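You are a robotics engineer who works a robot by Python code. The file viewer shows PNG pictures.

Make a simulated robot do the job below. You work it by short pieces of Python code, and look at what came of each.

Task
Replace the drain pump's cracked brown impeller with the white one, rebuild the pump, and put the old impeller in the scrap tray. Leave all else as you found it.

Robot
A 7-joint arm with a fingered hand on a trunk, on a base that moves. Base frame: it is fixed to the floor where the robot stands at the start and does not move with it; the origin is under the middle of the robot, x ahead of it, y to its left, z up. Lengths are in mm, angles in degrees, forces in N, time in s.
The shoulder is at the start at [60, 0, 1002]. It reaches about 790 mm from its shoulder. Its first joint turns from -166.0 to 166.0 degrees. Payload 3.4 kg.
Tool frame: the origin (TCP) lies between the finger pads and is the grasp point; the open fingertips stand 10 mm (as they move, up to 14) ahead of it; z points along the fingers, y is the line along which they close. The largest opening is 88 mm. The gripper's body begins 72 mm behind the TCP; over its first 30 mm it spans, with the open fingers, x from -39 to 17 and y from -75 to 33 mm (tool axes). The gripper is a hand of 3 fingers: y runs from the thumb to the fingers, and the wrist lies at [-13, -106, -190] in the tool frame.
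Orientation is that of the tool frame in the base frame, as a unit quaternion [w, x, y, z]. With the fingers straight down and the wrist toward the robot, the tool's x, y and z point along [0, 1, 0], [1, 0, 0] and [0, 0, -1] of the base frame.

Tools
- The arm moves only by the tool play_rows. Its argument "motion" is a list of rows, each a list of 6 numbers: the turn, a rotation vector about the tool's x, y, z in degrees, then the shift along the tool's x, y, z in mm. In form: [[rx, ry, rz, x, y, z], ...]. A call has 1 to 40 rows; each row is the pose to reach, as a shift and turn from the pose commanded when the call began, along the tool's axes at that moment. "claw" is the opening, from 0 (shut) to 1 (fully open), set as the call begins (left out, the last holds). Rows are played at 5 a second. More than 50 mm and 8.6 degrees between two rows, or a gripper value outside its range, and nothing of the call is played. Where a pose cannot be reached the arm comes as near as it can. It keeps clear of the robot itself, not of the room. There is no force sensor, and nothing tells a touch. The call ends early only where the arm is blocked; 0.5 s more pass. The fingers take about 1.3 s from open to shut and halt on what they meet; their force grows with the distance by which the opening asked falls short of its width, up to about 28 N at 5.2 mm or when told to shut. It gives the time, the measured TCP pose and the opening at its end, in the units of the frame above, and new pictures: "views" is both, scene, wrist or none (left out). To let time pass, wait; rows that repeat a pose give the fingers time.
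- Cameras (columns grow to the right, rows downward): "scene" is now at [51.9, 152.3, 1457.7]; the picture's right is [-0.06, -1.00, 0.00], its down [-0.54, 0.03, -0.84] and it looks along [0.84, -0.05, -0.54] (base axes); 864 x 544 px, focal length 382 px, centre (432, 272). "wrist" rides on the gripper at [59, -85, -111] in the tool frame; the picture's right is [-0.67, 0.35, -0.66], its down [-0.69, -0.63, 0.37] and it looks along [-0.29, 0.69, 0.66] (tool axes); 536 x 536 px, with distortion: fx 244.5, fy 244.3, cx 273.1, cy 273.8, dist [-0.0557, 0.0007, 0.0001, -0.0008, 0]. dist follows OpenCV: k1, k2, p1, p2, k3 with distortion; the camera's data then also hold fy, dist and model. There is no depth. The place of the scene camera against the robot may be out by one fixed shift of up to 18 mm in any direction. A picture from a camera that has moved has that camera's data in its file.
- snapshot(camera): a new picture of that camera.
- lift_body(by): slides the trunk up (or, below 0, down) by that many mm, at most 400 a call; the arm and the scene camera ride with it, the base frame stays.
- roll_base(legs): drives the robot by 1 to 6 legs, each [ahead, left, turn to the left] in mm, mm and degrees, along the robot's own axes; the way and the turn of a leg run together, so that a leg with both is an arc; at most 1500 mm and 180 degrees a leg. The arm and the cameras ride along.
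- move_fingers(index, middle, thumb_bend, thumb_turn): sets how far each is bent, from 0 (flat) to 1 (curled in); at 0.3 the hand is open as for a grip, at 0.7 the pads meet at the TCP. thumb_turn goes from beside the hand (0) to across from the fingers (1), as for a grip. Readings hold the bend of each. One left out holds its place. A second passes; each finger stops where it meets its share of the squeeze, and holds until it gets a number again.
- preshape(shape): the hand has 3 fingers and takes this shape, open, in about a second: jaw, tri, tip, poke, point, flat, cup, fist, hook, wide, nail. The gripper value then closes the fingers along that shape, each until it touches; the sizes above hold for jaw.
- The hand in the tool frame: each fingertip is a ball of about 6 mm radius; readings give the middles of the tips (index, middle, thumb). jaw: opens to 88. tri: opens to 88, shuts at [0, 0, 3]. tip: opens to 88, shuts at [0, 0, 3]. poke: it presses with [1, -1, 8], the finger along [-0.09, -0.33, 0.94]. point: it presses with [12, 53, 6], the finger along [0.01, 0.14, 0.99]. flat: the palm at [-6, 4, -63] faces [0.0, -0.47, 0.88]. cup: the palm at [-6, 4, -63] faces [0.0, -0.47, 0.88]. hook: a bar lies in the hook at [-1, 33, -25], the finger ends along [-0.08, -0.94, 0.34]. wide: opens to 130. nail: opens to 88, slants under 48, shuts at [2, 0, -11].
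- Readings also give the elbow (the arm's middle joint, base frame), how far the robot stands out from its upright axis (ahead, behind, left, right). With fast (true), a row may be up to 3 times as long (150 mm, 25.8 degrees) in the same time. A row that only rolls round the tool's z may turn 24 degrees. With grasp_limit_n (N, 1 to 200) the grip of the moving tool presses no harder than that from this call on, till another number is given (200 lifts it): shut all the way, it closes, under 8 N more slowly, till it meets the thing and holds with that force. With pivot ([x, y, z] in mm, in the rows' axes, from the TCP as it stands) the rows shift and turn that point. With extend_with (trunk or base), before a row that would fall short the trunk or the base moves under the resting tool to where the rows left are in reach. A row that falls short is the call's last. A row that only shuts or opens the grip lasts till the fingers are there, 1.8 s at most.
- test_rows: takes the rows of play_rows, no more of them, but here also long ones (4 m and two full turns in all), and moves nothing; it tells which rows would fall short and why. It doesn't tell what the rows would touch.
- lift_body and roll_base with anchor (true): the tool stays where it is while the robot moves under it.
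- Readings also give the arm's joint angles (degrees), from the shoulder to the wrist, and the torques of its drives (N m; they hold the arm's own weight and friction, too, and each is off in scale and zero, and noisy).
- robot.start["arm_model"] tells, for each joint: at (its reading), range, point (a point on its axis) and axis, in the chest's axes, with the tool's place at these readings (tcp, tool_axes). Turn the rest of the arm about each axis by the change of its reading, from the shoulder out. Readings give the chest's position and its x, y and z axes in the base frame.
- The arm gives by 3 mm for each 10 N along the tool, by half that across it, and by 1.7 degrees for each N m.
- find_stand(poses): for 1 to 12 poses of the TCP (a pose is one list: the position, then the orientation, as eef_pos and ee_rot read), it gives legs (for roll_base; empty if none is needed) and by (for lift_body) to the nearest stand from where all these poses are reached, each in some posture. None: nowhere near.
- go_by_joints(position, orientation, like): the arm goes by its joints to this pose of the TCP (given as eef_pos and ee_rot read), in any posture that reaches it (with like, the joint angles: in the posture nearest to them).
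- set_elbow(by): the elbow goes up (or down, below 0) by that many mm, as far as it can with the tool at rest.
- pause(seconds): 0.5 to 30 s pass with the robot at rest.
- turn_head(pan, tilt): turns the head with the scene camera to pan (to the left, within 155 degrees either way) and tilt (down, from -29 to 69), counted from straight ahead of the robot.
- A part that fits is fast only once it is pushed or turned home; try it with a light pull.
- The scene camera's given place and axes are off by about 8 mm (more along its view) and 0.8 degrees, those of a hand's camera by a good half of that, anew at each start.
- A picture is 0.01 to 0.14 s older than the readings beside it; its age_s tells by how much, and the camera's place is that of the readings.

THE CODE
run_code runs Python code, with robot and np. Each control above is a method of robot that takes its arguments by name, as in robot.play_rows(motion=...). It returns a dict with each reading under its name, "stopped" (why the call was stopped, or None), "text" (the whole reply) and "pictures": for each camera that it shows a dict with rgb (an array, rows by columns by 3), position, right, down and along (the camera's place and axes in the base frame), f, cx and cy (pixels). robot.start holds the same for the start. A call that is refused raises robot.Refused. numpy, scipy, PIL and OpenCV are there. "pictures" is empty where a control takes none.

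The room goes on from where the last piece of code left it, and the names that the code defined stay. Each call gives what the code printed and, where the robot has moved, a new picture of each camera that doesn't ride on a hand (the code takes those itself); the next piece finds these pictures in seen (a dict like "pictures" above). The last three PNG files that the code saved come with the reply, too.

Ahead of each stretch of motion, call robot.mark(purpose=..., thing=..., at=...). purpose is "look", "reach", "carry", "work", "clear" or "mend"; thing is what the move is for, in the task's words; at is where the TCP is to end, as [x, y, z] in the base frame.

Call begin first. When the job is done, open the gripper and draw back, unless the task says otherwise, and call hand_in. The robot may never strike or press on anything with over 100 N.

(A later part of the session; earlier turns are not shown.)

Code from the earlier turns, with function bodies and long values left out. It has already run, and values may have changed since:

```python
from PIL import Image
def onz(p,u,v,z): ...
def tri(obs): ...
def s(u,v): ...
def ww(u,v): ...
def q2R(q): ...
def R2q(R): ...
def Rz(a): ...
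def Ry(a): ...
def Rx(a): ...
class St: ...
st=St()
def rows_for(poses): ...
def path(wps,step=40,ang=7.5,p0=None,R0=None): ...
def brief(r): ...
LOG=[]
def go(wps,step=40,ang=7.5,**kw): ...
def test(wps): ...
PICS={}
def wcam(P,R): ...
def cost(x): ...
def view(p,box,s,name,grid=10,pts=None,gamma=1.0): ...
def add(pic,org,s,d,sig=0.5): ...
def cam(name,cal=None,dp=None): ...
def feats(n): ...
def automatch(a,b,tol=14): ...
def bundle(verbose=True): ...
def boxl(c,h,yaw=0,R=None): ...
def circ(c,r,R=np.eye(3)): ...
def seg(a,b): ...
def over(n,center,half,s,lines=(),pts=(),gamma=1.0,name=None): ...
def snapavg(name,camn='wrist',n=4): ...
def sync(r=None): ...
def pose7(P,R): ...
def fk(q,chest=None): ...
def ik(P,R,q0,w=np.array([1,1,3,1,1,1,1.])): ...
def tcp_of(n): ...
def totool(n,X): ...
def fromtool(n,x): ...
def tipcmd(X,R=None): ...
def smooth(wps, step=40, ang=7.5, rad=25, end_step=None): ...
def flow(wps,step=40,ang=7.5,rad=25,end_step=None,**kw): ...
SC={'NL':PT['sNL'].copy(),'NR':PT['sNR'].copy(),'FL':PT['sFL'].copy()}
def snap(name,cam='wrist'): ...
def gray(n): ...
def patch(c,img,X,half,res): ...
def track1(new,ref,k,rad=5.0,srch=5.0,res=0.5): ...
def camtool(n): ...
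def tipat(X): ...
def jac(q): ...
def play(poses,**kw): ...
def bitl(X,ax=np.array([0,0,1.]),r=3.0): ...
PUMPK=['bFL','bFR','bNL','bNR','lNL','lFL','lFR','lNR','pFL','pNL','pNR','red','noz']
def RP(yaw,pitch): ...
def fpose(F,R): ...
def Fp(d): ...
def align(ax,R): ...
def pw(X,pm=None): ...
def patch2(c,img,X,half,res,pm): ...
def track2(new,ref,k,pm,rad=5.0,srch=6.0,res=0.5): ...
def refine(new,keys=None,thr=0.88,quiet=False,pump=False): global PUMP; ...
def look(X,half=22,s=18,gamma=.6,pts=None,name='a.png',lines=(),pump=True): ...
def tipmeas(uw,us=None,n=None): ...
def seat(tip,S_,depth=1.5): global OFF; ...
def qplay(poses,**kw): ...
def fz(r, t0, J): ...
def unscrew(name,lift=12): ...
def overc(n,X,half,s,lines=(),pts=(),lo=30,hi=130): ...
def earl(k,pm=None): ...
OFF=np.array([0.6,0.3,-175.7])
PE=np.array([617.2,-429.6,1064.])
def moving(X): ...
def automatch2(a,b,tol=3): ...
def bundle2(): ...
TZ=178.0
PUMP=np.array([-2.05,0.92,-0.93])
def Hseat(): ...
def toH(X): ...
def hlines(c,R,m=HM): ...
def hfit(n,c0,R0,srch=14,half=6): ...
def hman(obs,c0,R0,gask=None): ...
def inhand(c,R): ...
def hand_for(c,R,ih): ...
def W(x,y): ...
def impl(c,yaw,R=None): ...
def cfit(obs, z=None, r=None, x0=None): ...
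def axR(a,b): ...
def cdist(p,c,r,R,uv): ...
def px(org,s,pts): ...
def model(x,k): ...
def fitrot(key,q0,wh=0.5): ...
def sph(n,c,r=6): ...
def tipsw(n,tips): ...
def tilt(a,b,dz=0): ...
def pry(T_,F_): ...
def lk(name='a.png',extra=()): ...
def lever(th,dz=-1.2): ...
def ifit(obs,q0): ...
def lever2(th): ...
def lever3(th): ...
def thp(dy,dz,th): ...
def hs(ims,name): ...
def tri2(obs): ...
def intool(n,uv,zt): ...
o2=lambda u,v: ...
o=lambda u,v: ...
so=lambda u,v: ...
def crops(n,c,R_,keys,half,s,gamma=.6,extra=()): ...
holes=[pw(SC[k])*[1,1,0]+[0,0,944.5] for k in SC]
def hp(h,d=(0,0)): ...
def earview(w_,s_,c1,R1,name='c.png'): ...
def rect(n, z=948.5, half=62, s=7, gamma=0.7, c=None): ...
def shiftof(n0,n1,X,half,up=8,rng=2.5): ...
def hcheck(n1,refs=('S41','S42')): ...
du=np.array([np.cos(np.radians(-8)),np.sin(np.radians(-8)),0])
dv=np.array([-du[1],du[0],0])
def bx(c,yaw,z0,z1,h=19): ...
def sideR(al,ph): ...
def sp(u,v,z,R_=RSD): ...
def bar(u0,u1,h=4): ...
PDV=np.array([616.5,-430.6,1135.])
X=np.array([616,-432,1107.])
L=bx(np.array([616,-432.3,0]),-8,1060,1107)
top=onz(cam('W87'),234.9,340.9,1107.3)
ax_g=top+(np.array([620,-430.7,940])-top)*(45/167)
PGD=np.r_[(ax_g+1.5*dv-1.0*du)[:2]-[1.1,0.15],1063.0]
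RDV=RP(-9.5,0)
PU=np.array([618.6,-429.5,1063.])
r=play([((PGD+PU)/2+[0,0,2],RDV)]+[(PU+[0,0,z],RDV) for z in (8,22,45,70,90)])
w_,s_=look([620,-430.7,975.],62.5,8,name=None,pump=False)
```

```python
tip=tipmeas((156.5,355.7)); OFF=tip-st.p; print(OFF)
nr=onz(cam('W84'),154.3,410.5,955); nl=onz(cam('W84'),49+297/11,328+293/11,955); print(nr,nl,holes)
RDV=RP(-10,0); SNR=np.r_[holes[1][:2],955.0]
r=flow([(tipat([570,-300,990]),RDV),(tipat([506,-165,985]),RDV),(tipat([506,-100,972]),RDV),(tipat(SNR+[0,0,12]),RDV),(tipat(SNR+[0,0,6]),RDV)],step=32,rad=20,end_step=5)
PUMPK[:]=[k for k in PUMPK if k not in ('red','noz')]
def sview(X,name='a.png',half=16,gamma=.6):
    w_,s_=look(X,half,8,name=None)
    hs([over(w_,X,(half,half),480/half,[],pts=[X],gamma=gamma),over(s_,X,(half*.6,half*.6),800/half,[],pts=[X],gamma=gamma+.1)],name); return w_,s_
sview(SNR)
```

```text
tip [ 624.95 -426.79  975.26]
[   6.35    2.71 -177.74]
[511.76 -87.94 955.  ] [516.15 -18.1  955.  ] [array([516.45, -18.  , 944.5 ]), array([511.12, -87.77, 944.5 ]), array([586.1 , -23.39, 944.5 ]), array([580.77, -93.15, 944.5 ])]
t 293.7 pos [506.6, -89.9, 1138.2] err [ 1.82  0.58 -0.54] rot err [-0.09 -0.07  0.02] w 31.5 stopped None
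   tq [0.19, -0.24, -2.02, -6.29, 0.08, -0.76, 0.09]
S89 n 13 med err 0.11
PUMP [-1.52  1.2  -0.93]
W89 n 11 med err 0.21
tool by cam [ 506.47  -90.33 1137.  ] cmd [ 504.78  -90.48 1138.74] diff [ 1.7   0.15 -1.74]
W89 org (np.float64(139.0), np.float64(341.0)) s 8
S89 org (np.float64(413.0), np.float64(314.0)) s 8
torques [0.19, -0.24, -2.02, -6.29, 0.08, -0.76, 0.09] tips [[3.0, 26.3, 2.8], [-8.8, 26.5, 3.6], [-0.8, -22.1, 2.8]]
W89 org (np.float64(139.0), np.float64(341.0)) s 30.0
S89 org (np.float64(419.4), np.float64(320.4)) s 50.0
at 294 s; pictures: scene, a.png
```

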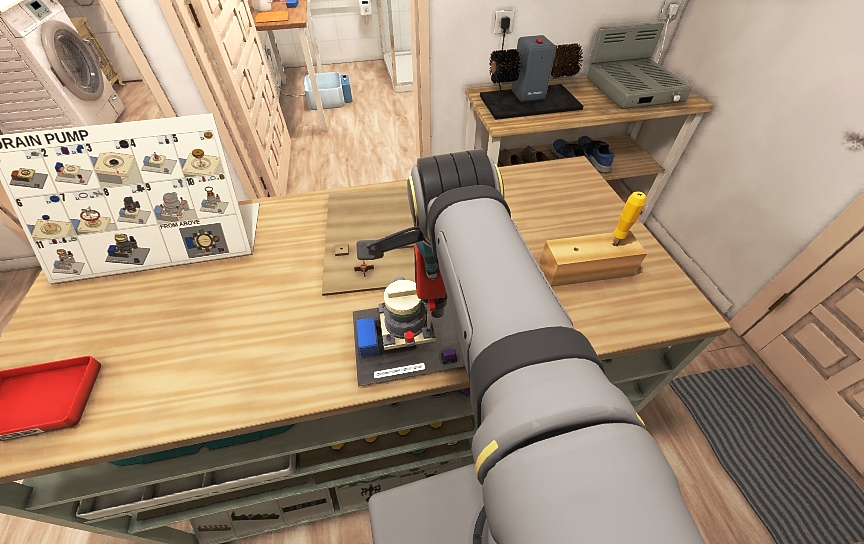

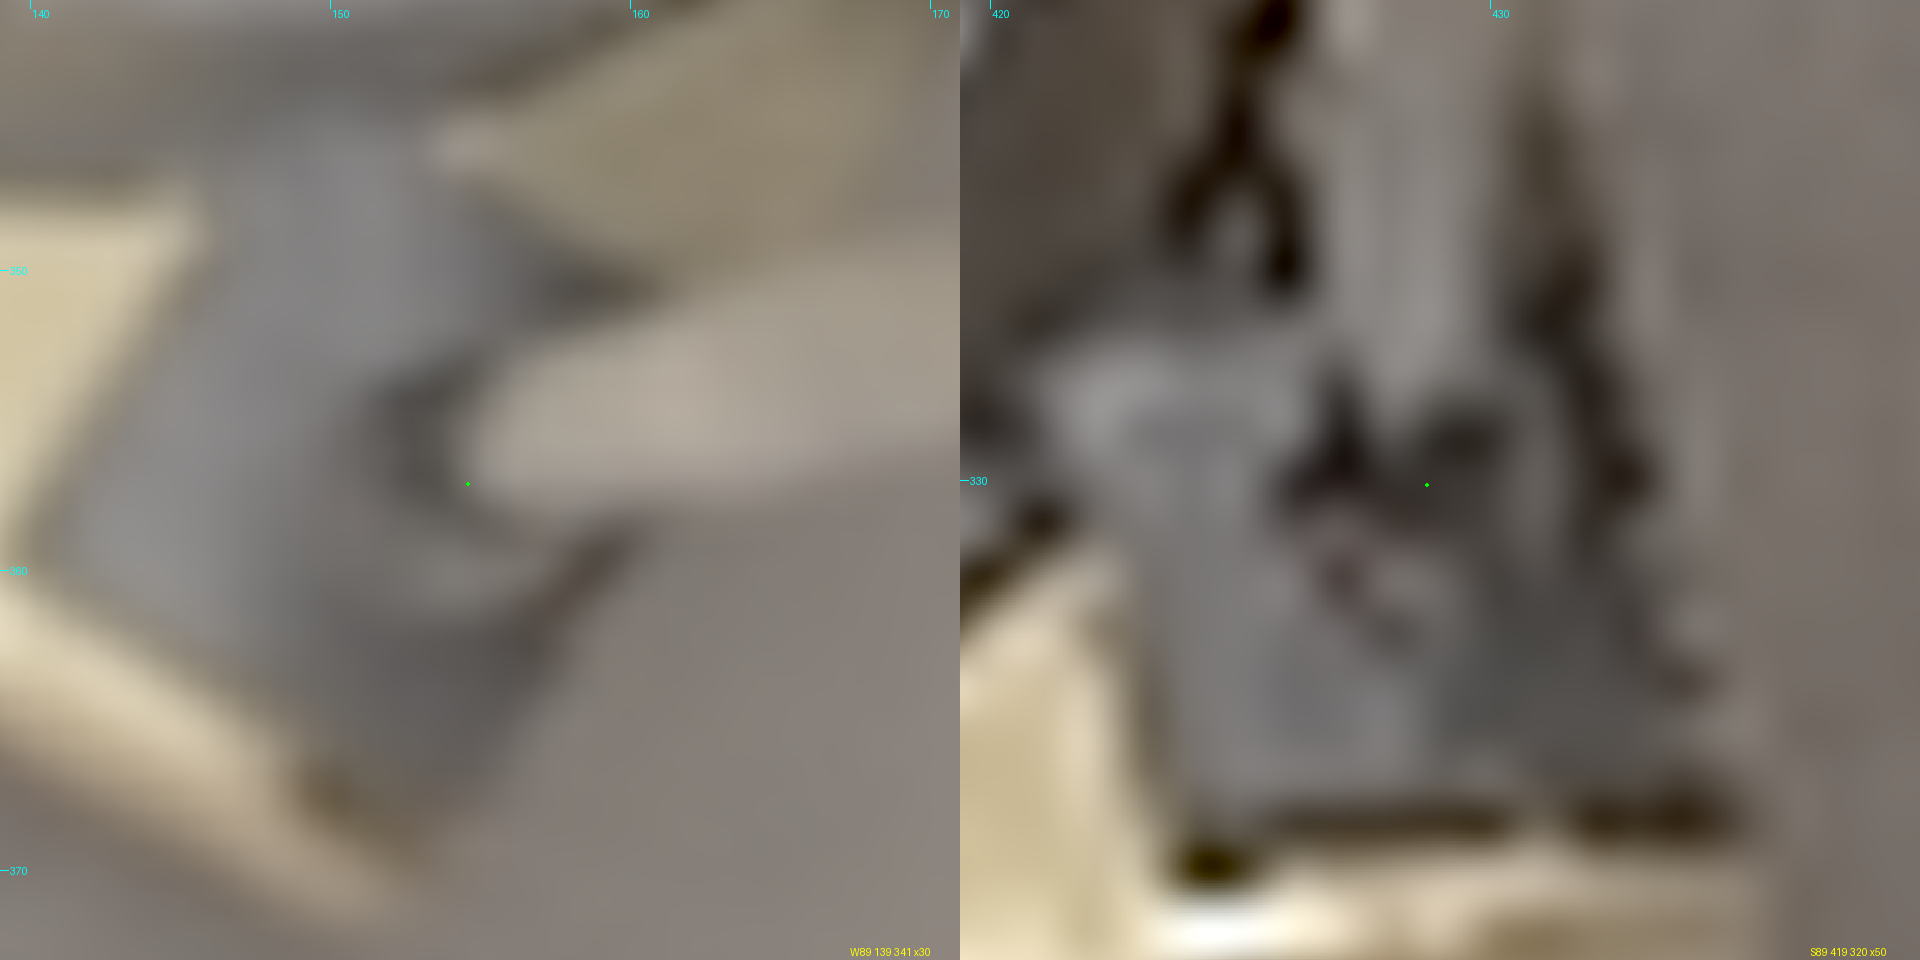

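```python
tip=tipmeas((155.7,356.2),(428.0,329.0)); print('target',pw(SC['NR']),'hole',SNR)
print(tri2([('W89',(155.7,356.2)),('S89',(428.0,329.0))]))
print(onz(cam('W89'),154.7,357.1,955),onz(cam('S89'),428.3,330.2,955))
for p_,r_ in LOG:
    if 82<r_['clock']<135 and abs(p_[1]+88)<8 and p_[0]<530: print(np.round(p_,1),r_['clock'],r_['eef_pos'],r_['joint torques'])
ims=[over(n,(156,358),(14,14),20,[],gamma=.6) for n in ('W26','W27','W28','W29','W30','W89')]
Image.fromarray(np.vstack([np.hstack(ims[:3]),np.hstack(ims[3:6])])).save('b.png')
```

```text
tip [511.26 -87.26 959.87] [510.6  -86.4  959.87]
target [511.1  -87.56 951.53] hole [511.12 -87.77 955.  ]
[511.49 -87.25 958.8 ] [-0.23 -0.08  0.35 -0.2 ]
[511.49 -87.25 958.8 ]
[511.19 -87.87 955.  ] [511.12 -86.99 955.  ]
[ 506.9  -89.5 1135.3] 85.8 [508.2, -89.2, 1134.4] [-0.4, -1.35, -2.46, -5.72, 0.09, -0.78, 0.05]
[ 506.6  -87.6 1128.2] 87.1 [507.4, -89.3, 1129.2] [-0.45, -0.37, -2.09, -5.46, 0.08, -0.73, 0.06]
[ 506.6  -87.6 1123.7] 87.9 [509.2, -87.3, 1128.5] [-0.28, 1.11, -1.43, -2.3, 0.08, 0.07, -0.03]
[ 506.6  -87.6 1123.6] 88.4 [507.5, -87.8, 1127.2] [-0.24, 0.63, -0.67, -3.26, -0.01, 0.07, -0.15]
[ 506.6  -87.6 1122.8] 89.6 [507.9, -87.6, 1127.6] [-0.53, 2.35, -1.18, -1.67, 0.1, 0.25, 0.02]
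[ 506.6  -87.6 1123.6] 90.2 [508.0, -87.5, 1126.7] [-0.57, 1.15, -1.23, -2.72, 0.05, 0.28, -0.03]
[ 506.6  -87.6 1123.3] 90.7 [508.5, -87.3, 1125.8] [-0.4, 1.34, -1.4, -2.71, 0.04, 0.15, -0.05]
[ 506.6  -87.6 1118.7] 95.0 [508.4, -87.7, 1128.1] [0.24, 4.62, 0.37, 2.01, -0.07, 1.41, 0.0]
[ 506.6  -87.6 1119.5] 95.7 [507.9, -87.9, 1128.5] [-0.17, 5.23, 0.03, 3.08, -0.01, 1.72, -0.11]
[ 506.6  -87.6 1121.3] 96.4 [508.7, -87.0, 1129.2] [-0.03, 4.61, 0.1, 1.78, -0.07, 1.41, 0.01]
[ 506.6  -87.6 1121.9] 96.9 [508.7, -86.9, 1129.2] [-0.1, 4.05, 0.07, 1.75, 0.04, 1.23, -0.06]
[ 506.6  -87.6 1122.2] 97.6 [508.9, -86.5, 1129.4] [0.21, 3.96, -0.07, 0.65, -0.05, 1.13, 0.03]
[ 506.6  -87.6 1128.4] 98.5 [507.2, -88.4, 1131.1] [-0.43, 0.51, -1.47, -3.2, 0.06, 0.06, 0.03]
[ 506.6  -87.6 1156.2] 104.3 [507.4, -86.6, 1156.2] [0.2, -0.37, -2.32, -6.33, 0.04, -0.68, 0.07]
W26 org (np.int64(142), np.int64(344)) s 20
W27 org (np.int64(142), np.int64(344)) s 20
W28 org (np.int64(142), np.int64(344)) s 20
W29 org (np.int64(142), np.int64(344)) s 20
W30 org (np.int64(142), np.int64(344)) s 20
W89 org (np.int64(142), np.int64(344)) s 20
at 294 s; pictures: b.png
```

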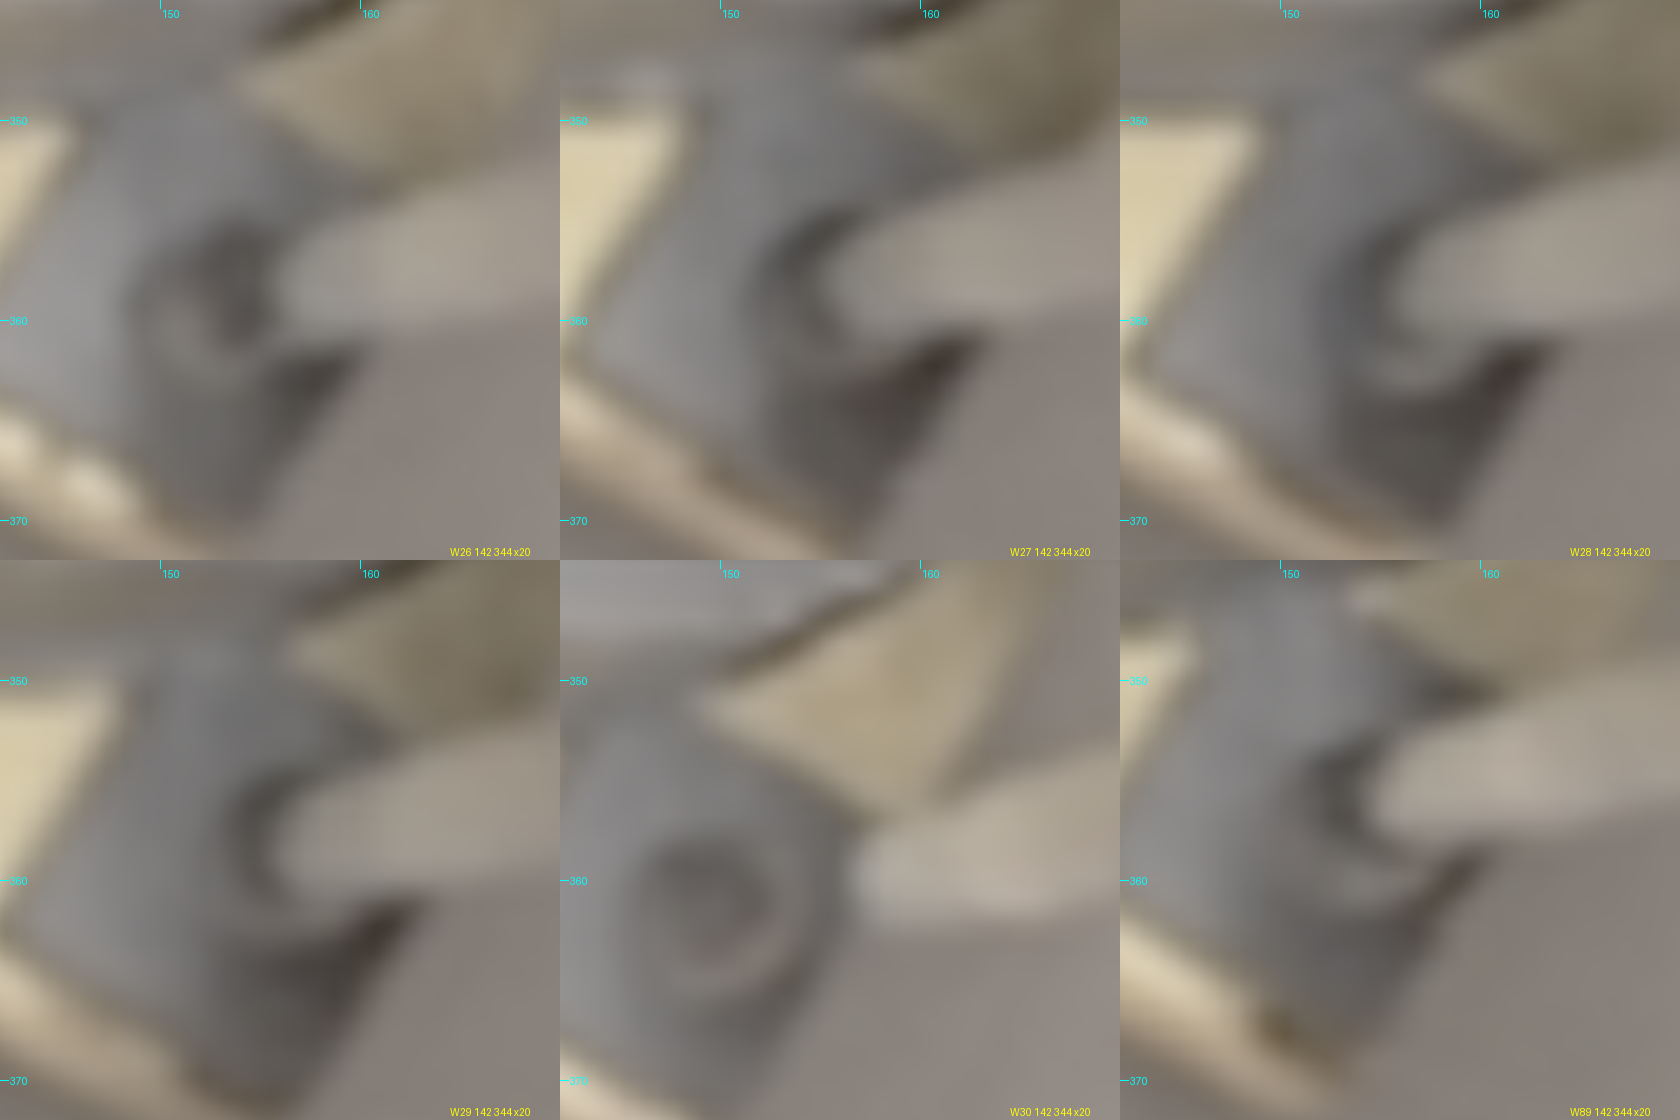

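```python
def screw_in(name,tmin=2.6,tmax=6.0,F0=18):
    t0=np.array(st.last['joint torques']); J=jac(st.last['joint angles']); Z0=st.p.copy(); R=st.R; e0=st.last['eef_pos'][2]
    robot.mark(purpose='work',thing=name+': drive home',at=list(Z0-[0,0,4]))
    z=-9.0; r=qplay([(Z0+[0,0,a],R) for a in (-3,-7,z)]); hist=[]; T0=r['clock']
    for i in range(14):
        F=fz(r,t0,J); hist.append(z+F/2.3)
        print(r['clock'],'cmd',round(z,1),'meas',r['eef_pos'][2],'F',round(F,1),'free z',round(hist[-1],1),'tq7',r['joint torques'][6],'thumb',r['fingertips'][2])
        if (r['clock']-T0>tmin and len(hist)>2 and hist[-3]-hist[-1]<0.6) or r['clock']-T0>tmax: break
        z+=np.clip((F-F0)/2.3-0.4,-2.0,3)
        r=qplay([(Z0+[0,0,z],R)]*2)
    zf=np.mean(hist[-2:]); qplay([(Z0+[0,0,a],R) for a in (zf-3,zf-0.8)]); return Z0,zf
robot.mark(purpose='reach',thing='near right screw',at=list(st.p-[0,0,6]))
tip=np.array([511.05,-87.0,959.6]); seat(tip,np.array([511.15,-87.6,955.]))
Z0,zf=screw_in('near right screw')
w_,s_=sview(pw(SC['NR']))
```

```text
corr [ 0.1 -0.6] h 4.600000000000023
t 295.2 pos [506.7, -90.6, 1131.7] err [ 1.82  0.48 -0.94] rot err [-0.09 -0.07  0.02] w 31.5 stopped None
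   tq [0.27, -0.31, -1.82, -5.79, 0.05, -0.81, 0.15]
296.2 cmd -9.0 meas 1128.8 F 11.5 free z -4.0 tq7 0.09 thumb [0.9, -21.8, 1.6]
296.8 cmd -11.0 meas 1129.1 F 12.9 free z -5.4 tq7 0.03 thumb [0.9, -21.8, 1.6]
297.7 cmd -13.0 meas 1127.6 F 15.2 free z -6.4 tq7 -0.04 thumb [0.9, -21.8, 1.6]
299.0 cmd -14.6 meas 1124.4 F 14.5 free z -8.3 tq7 0.14 thumb [-6.4, -21.7, 2.7]
300.2 cmd -16.5 meas 1122.1 F 15.6 free z -9.8 tq7 0.2 thumb [-10.3, -21.7, 2.0]
301.4 cmd -18.0 meas 1121.3 F 16.4 free z -10.9 tq7 0.27 thumb [-12.7, -20.7, -0.4]
302.2 cmd -19.1 meas 1120.9 F 18.5 free z -11.1 tq7 0.1 thumb [-12.7, -20.7, -0.4]
302.9 cmd -19.3 meas 1121.7 F 16.8 free z -12.0 tq7 0.07 thumb [-13.2, -20.2, 1.2]
S90 n 13 med err 0.15
PUMP [-1.7   1.23 -0.93]
W90 n 12 med err 0.24
tool by cam [ 506.8   -91.2  1119.64] cmd [ 504.88  -91.08 1120.32] diff [ 1.92 -0.12 -0.67]
W90 org (np.float64(141.0), np.float64(340.0)) s 8
S90 org (np.float64(413.0), np.float64(315.0)) s 8
torques [-0.4, 0.27, -2.03, -4.41, 0.19, -0.05, 0.18] tips [[6.5, 23.3, 3.7], [-7.3, 29.9, 2.8], [-13.8, -21.4, 0.3]]
W90 org (np.float64(141.0), np.float64(340.0)) s 30.0
S90 org (np.float64(419.4), np.float64(321.4)) s 50.0
at 304 s; pictures: scene, a.png
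```

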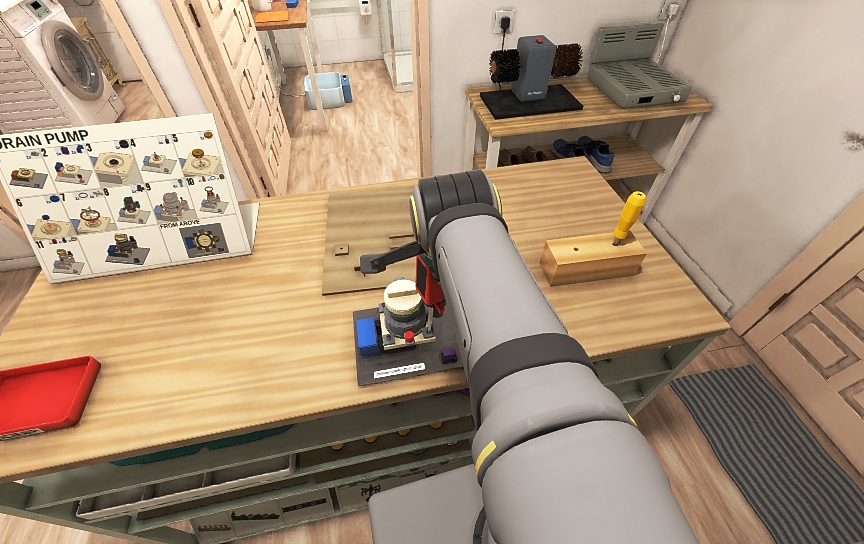

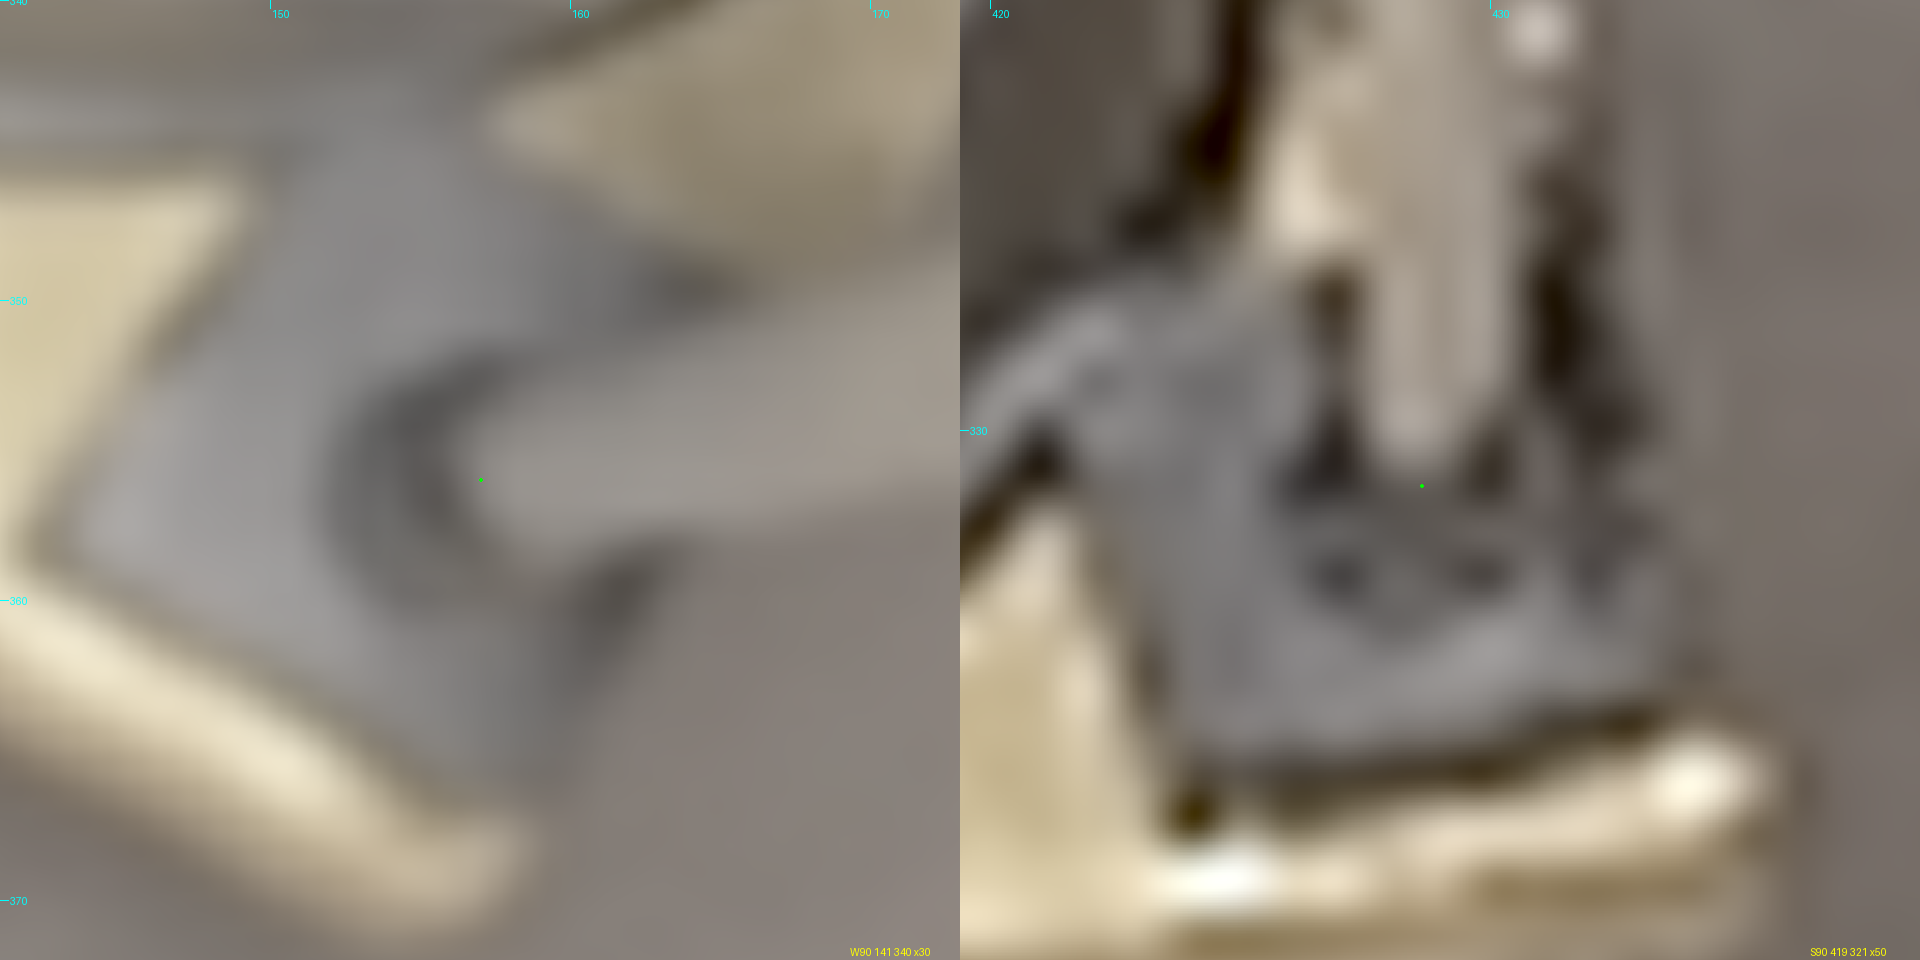

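```python
print(st.last['text'])
p=snap('Wc','wrist'); Image.fromarray(np.asarray(p['rgb']).astype('uint8')).resize((1072,1072),Image.BICUBIC).save('w.png')
p=snap('Sc','scene'); Image.fromarray(np.asarray(p['rgb']).astype('uint8')).resize((1728,1088),Image.BICUBIC).save('s.png')
print(SC,PUMP)
```

```text
clock: 304.0
eef_pos: [507.8, -91.3, 1121.2]
ee_rot: [0.004, 0.765, 0.644, 0.003]
width: 31.8
shape: jaw
bend: [0.55, 0.49, 0.6, 1.0]
fingertips: [[6.5, 23.3, 3.7], [-7.3, 29.9, 2.8], [-13.8, -21.4, 0.3]]
joint angles: [28.6, -32.9, 29.6, 131.0, 12.6, 41.4, 5.3]
joint torques: [-0.4, 0.27, -2.03, -4.41, 0.19, -0.05, 0.18]
elbow: [88.1, -58.7, 1336.6]
joints allow a turn about the tool's z of: [0.0, -190.0]
trunk travel left (down, up): [-575.0, 15.0]
robot x, y, heading: [120.0, -131.8, -0.1]
stands out: [439.0, 248.0, 248.0, 248.0]
chest position: [121.5, -129.3, 1100.8]
chest axes: [[1.0, 0.0, 0.0006], [0.0, 1.0, -0.0007], [-0.0006, 0.0007, 1.0]]
head pan, tilt: [-16.0, 50.1]
{'NL': array([517.34, -19.52, 951.86]), 'NR': array([513.15, -89.36, 951.53]), 'FL': array([587.07, -23.77, 951.13]), 'FR': array([582.88, -93.6 , 950.81])} [-1.7   1.23 -0.93]
at 304 s; pictures: w.png, s.png
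```

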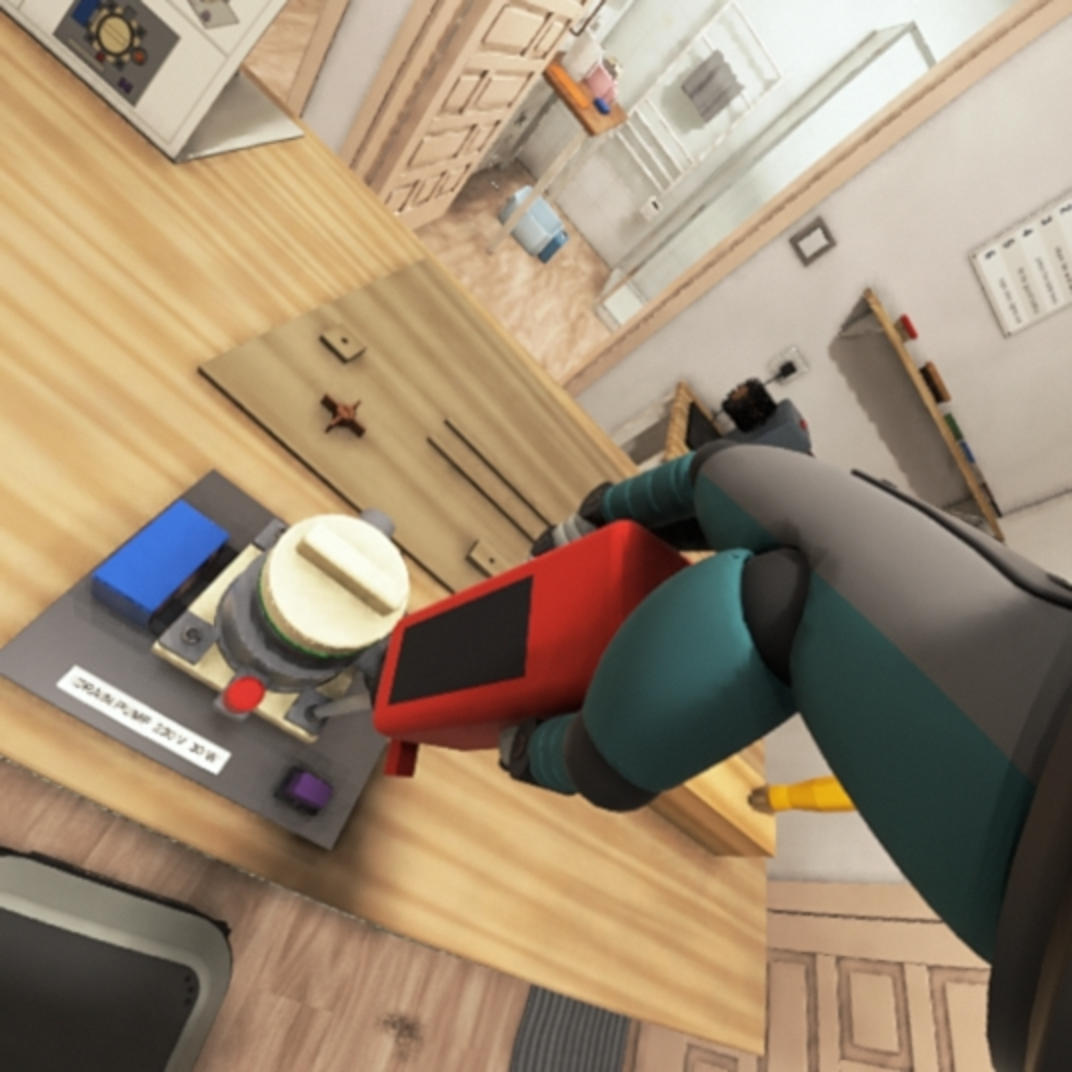

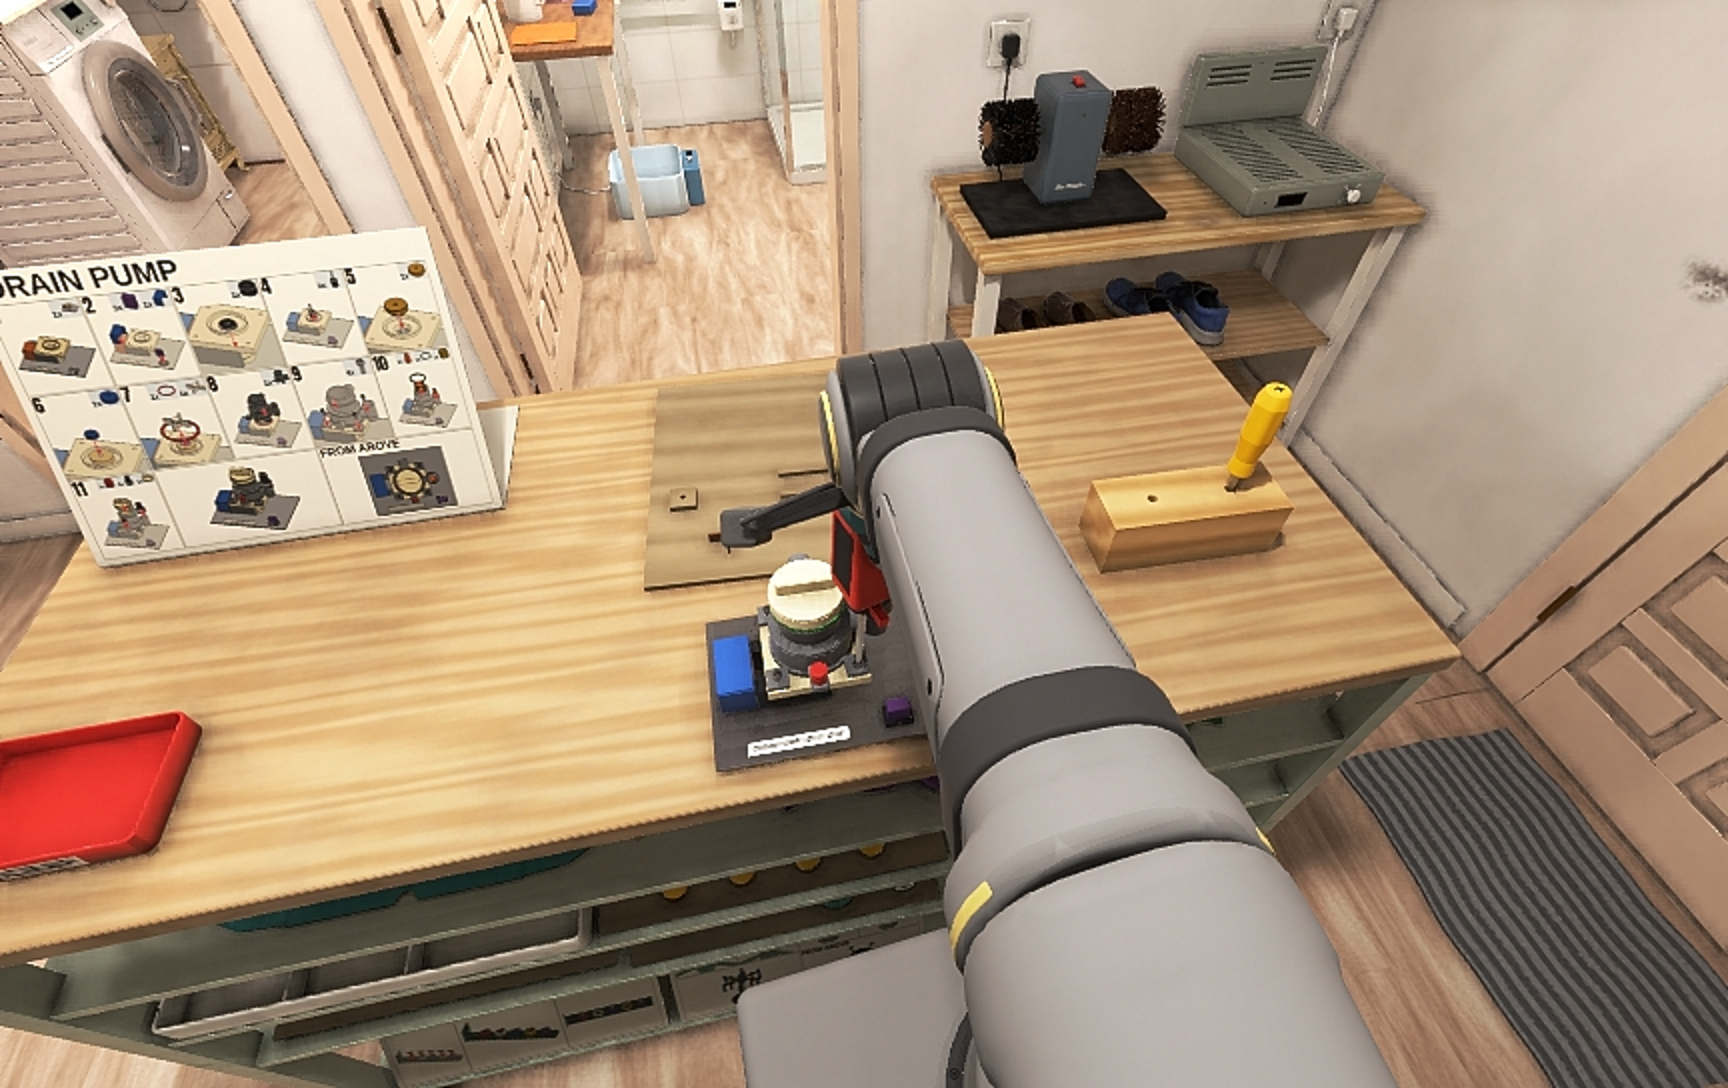

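```python
ims=[]
for n in ('W89','W90'):
    ims.append(np.array(view(PICS[n] if 'rgb' in PICS[n] else cam(n),(120,220,400,430),3.5,None,grid=20,gamma=.7)))
hs(ims,'a.png')
for l in LOG[-22:]:
    r=l[1]; print(r['clock'],l[0].round(1),r['eef_pos'],r['width'],r['fingertips'],r['joint torques'])
```

```text
269.5 [ 550.7  -63.4 1030.5] [551.5, -62.7, 1032.0] 4.1 [[5.0, 7.3, 3.1], [-9.7, 7.0, 3.1], [0.3, -9.5, 2.0]] [0.27, -3.42, 0.07, -5.02, -0.02, -0.63, 0.15]
270.3 [ 550.7  -63.4 1028.5] [551.7, -63.9, 1030.9] 3.9 [[5.7, 5.6, 2.9], [-8.8, 5.7, 4.0], [0.4, -9.7, 1.9]] [-0.09, -1.99, 0.15, -3.42, 0.03, -0.39, 0.13]
271.1 [ 550.7  -63.4 1026. ] [551.8, -63.8, 1030.5] 3.9 [[5.7, 5.6, 2.9], [-8.8, 5.7, 4.0], [0.4, -9.7, 1.9]] [-0.81, -0.15, 0.12, -1.87, 0.29, 0.09, 0.0]
272.0 [ 550.6  -64.  1029.8] [551.8, -63.9, 1031.0] 3.9 [[5.1, 6.5, 3.2], [-8.8, 5.7, 4.0], [0.4, -9.7, 1.9]] [0.35, -3.33, -0.87, -4.08, -0.1, -0.19, 0.06]
274.8 [ 555.6  -82.  1069. ] [558.2, -80.6, 1068.4] 44.3 [[4.9, 28.0, 3.2], [-9.9, 28.0, 3.5], [0.1, -28.9, 1.2]] [-0.07, -3.58, -0.31, -5.16, 0.04, -0.34, 0.08]
278.3 [ 613.4 -414.5  979.4] [615.0, -413.1, 980.3] 87.8 [[4.7, 48.8, 1.7], [-10.4, 50.2, 2.7], [0.1, -50.3, 0.9]] [0.26, -8.78, -1.33, -3.42, -0.35, 0.46, 0.13]
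279.9 [ 596.6 -411.6  979.4] [600.3, -411.5, 979.2] 87.9 [[4.7, 48.8, 1.7], [-8.4, 51.8, 2.3], [0.1, -50.3, 0.9]] [0.76, -9.16, -1.88, -2.85, -0.01, 0.81, 0.09]
283.1 [ 616.5 -430.6 1135. ] [618.3, -430.2, 1136.2] 87.9 [[4.7, 48.8, 1.7], [-10.6, 49.6, 3.1], [0.1, -50.3, 0.9]] [0.05, -8.48, -0.15, -4.89, 0.35, -0.34, 0.06]
284.9 [ 614.3 -431.9 1063. ] [615.6, -432.3, 1063.2] 73.3 [[4.7, 40.3, 4.6], [-9.3, 39.9, 3.8], [0.3, -40.6, 3.3]] [-0.14, -8.69, -0.14, -4.95, 0.32, -0.19, 0.12]
287.8 [ 614.3 -431.9 1063. ] [616.6, -432.1, 1063.2] 33.1 [[3.0, 26.3, 2.8], [-9.8, 27.3, 2.7], [0.2, -21.9, 2.1]] [0.26, -9.8, 0.22, -4.63, 0.42, -0.02, 0.09]
289.6 [ 618.6 -429.5 1153. ] [621.1, -429.6, 1153.4] 32.7 [[3.0, 26.3, 2.8], [-10.5, 26.8, 2.3], [0.2, -21.9, 2.1]] [-0.17, -9.9, 0.12, -6.47, 0.58, -0.46, 0.16]
293.7 [ 504.8  -90.5 1138.7] [506.6, -89.9, 1138.2] 31.5 [[3.0, 26.3, 2.8], [-8.8, 26.5, 3.6], [-0.8, -22.1, 2.8]] [0.19, -0.24, -2.02, -6.29, 0.08, -0.76, 0.09]
295.2 [ 504.9  -91.1 1132.6] [506.7, -90.6, 1131.7] 31.5 [[3.0, 26.3, 2.8], [-8.8, 26.5, 3.6], [-0.8, -22.1, 2.8]] [0.27, -0.31, -1.82, -5.79, 0.05, -0.81, 0.15]
296.2 [ 504.9  -91.1 1123.6] [506.6, -91.3, 1128.8] 32.4 [[6.2, 24.5, 2.5], [-9.1, 25.6, 3.4], [0.9, -21.8, 1.6]] [0.06, 2.72, -0.5, -1.09, -0.01, 0.38, 0.09]
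296.8 [ 504.9  -91.1 1121.6] [506.6, -91.7, 1129.1] 32.4 [[6.2, 24.5, 2.5], [-9.1, 25.6, 3.4], [0.9, -21.8, 1.6]] [-0.17, 2.78, -0.71, -0.45, 0.08, 0.54, 0.03]
297.7 [ 504.9  -91.1 1119.6] [506.1, -91.6, 1127.6] 32.4 [[6.2, 24.5, 2.5], [-9.1, 25.6, 3.4], [0.9, -21.8, 1.6]] [-0.19, 3.39, -0.89, 0.55, 0.07, 0.75, -0.04]
299.0 [ 504.9  -91.1 1118. ] [506.8, -91.1, 1124.4] 31.7 [[5.7, 23.9, 3.0], [-8.6, 28.0, 2.8], [-6.4, -21.7, 2.7]] [0.44, 2.63, -0.6, 0.28, 0.15, 0.8, 0.14]
300.2 [ 504.9  -91.1 1116.1] [507.2, -91.6, 1122.1] 31.4 [[7.4, 23.2, 2.9], [-8.1, 29.2, 3.4], [-10.3, -21.7, 2.0]] [0.25, 3.51, -0.39, 0.37, 0.12, 1.06, 0.2]
301.4 [ 504.9  -91.1 1114.7] [506.7, -91.7, 1121.3] 31.4 [[7.5, 21.6, 2.5], [-8.1, 29.2, 3.4], [-12.7, -20.7, -0.4]] [-0.16, 3.72, -0.88, 0.77, 0.22, 1.08, 0.27]
302.2 [ 504.9  -91.1 1113.5] [506.8, -91.2, 1120.9] 31.5 [[7.5, 21.6, 2.5], [-8.1, 29.2, 3.4], [-12.7, -20.7, -0.4]] [-0.02, 3.77, 0.27, 1.49, 0.21, 1.6, 0.1]
302.9 [ 504.9  -91.1 1113.4] [508.2, -91.7, 1121.7] 31.5 [[6.5, 23.3, 3.7], [-9.3, 28.7, 2.7], [-13.2, -20.2, 1.2]] [-0.02, 3.25, 0.13, 0.86, 0.22, 1.37, 0.07]
304.0 [ 504.9  -91.1 1120.3] [507.8, -91.3, 1121.2] 31.8 [[6.5, 23.3, 3.7], [-7.3, 29.9, 2.8], [-13.8, -21.4, 0.3]] [-0.4, 0.27, -2.03, -4.41, 0.19, -0.05, 0.18]
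at 304 s; pictures: a.png
```

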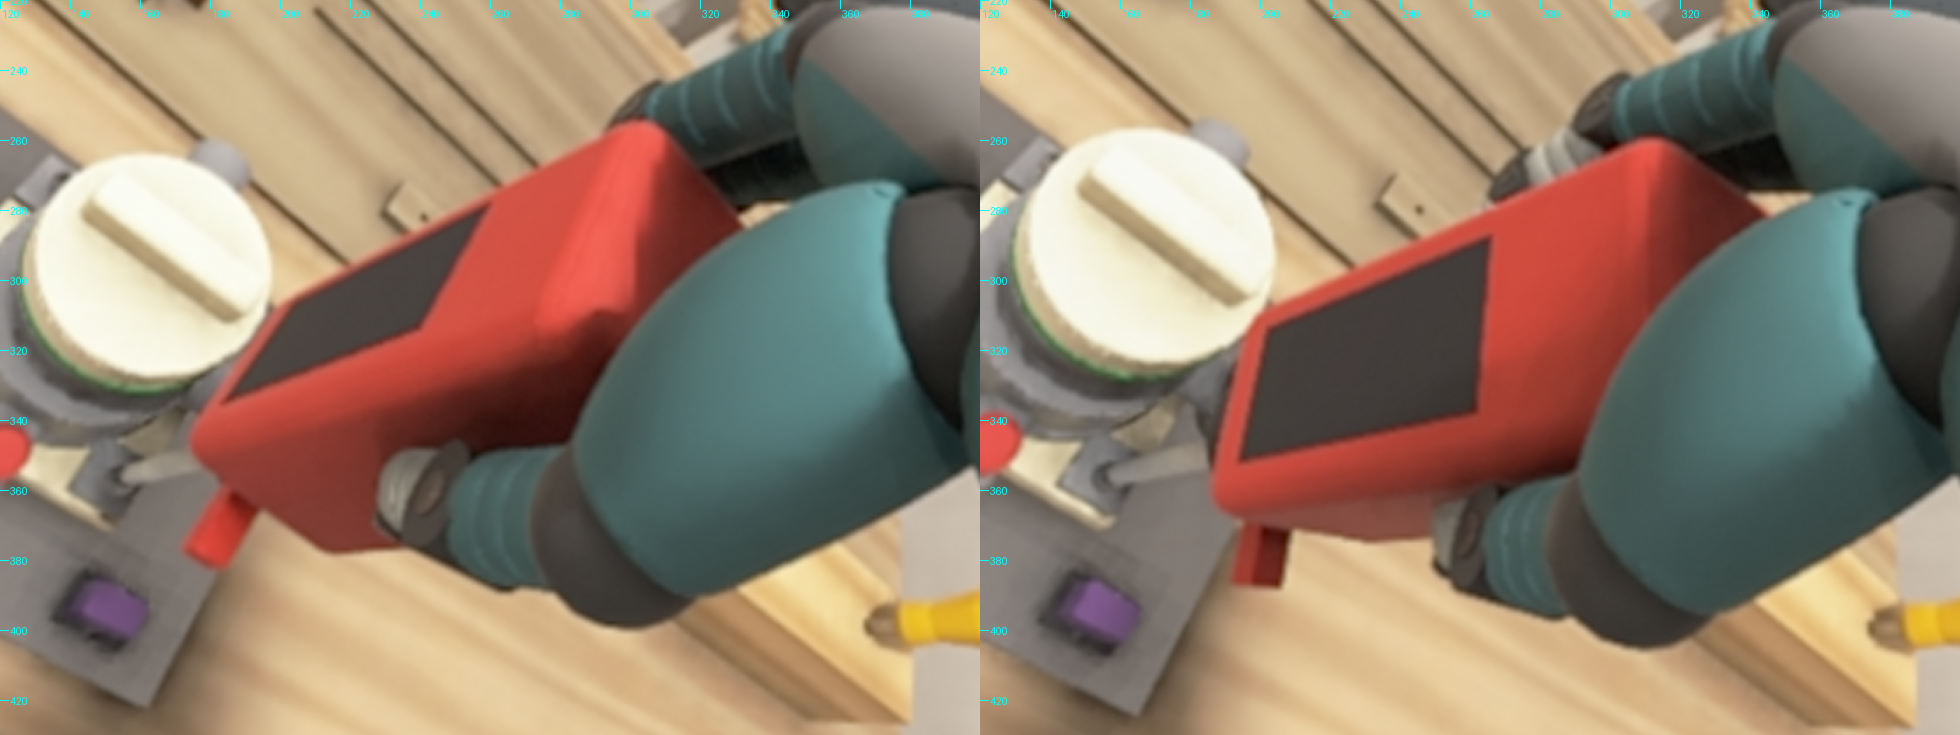

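```python
TZ=170.0; OFF=np.array([6.0,3.3,-171.0])
SL={'NL':np.array([516.15,-18.1,955.0])}
tgt=tipat(SL['NL']+[0,0,9])
robot.mark(purpose='carry',thing='power driver to the near left screw',at=list(tgt))
p0=st.p.copy()
r=flow([(p0+[0,0,38],RDV),(np.r_[tgt[:2]-[3,0],p0[2]+38],RDV),(tgt,RDV)],step=24,rad=14,end_step=7)
print(r['fingertips'],r['width'])
w_,s_=sview(SL['NL']+[0,0,4])
Image.fromarray(np.asarray(PICS[w_]['rgb']).clip(0,255).astype('uint8')).resize((1072,1072),Image.BICUBIC).save('w.png')
```

```text
t 306.1 pos [512.0, -20.8, 1134.5] err [ 1.85  0.6  -0.5 ] rot err [-0.03 -0.32  0.1 ] w 31.1 stopped None
   tq [-0.23, -0.84, -2.58, -5.86, -0.01, -0.74, 0.06]
[[6.5, 23.3, 3.7], [-7.8, 29.8, 3.8], [-10.9, -22.5, 0.8]] 31.1
S91 n 11 med err 0.15
PUMP [-2.8   1.49 -1.44]
W91 n 13 med err 0.21
tool by cam [ 510.41  -22.04 1134.36] cmd [ 510.15  -21.4  1135.  ] diff [ 0.26 -0.64 -0.64]
W91 org (np.float64(140.0), np.float64(339.0)) s 8
S91 org (np.float64(372.0), np.float64(320.0)) s 8
torques [-0.23, -0.84, -2.58, -5.86, -0.01, -0.74, 0.06] tips [[6.5, 23.3, 3.7], [-7.8, 29.8, 3.8], [-10.9, -22.5, 0.8]]
W91 org (np.float64(140.0), np.float64(339.0)) s 30.0
S91 org (np.float64(378.4), np.float64(326.4)) s 50.0
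at 306 s; pictures: scene, a.png, w.png
```

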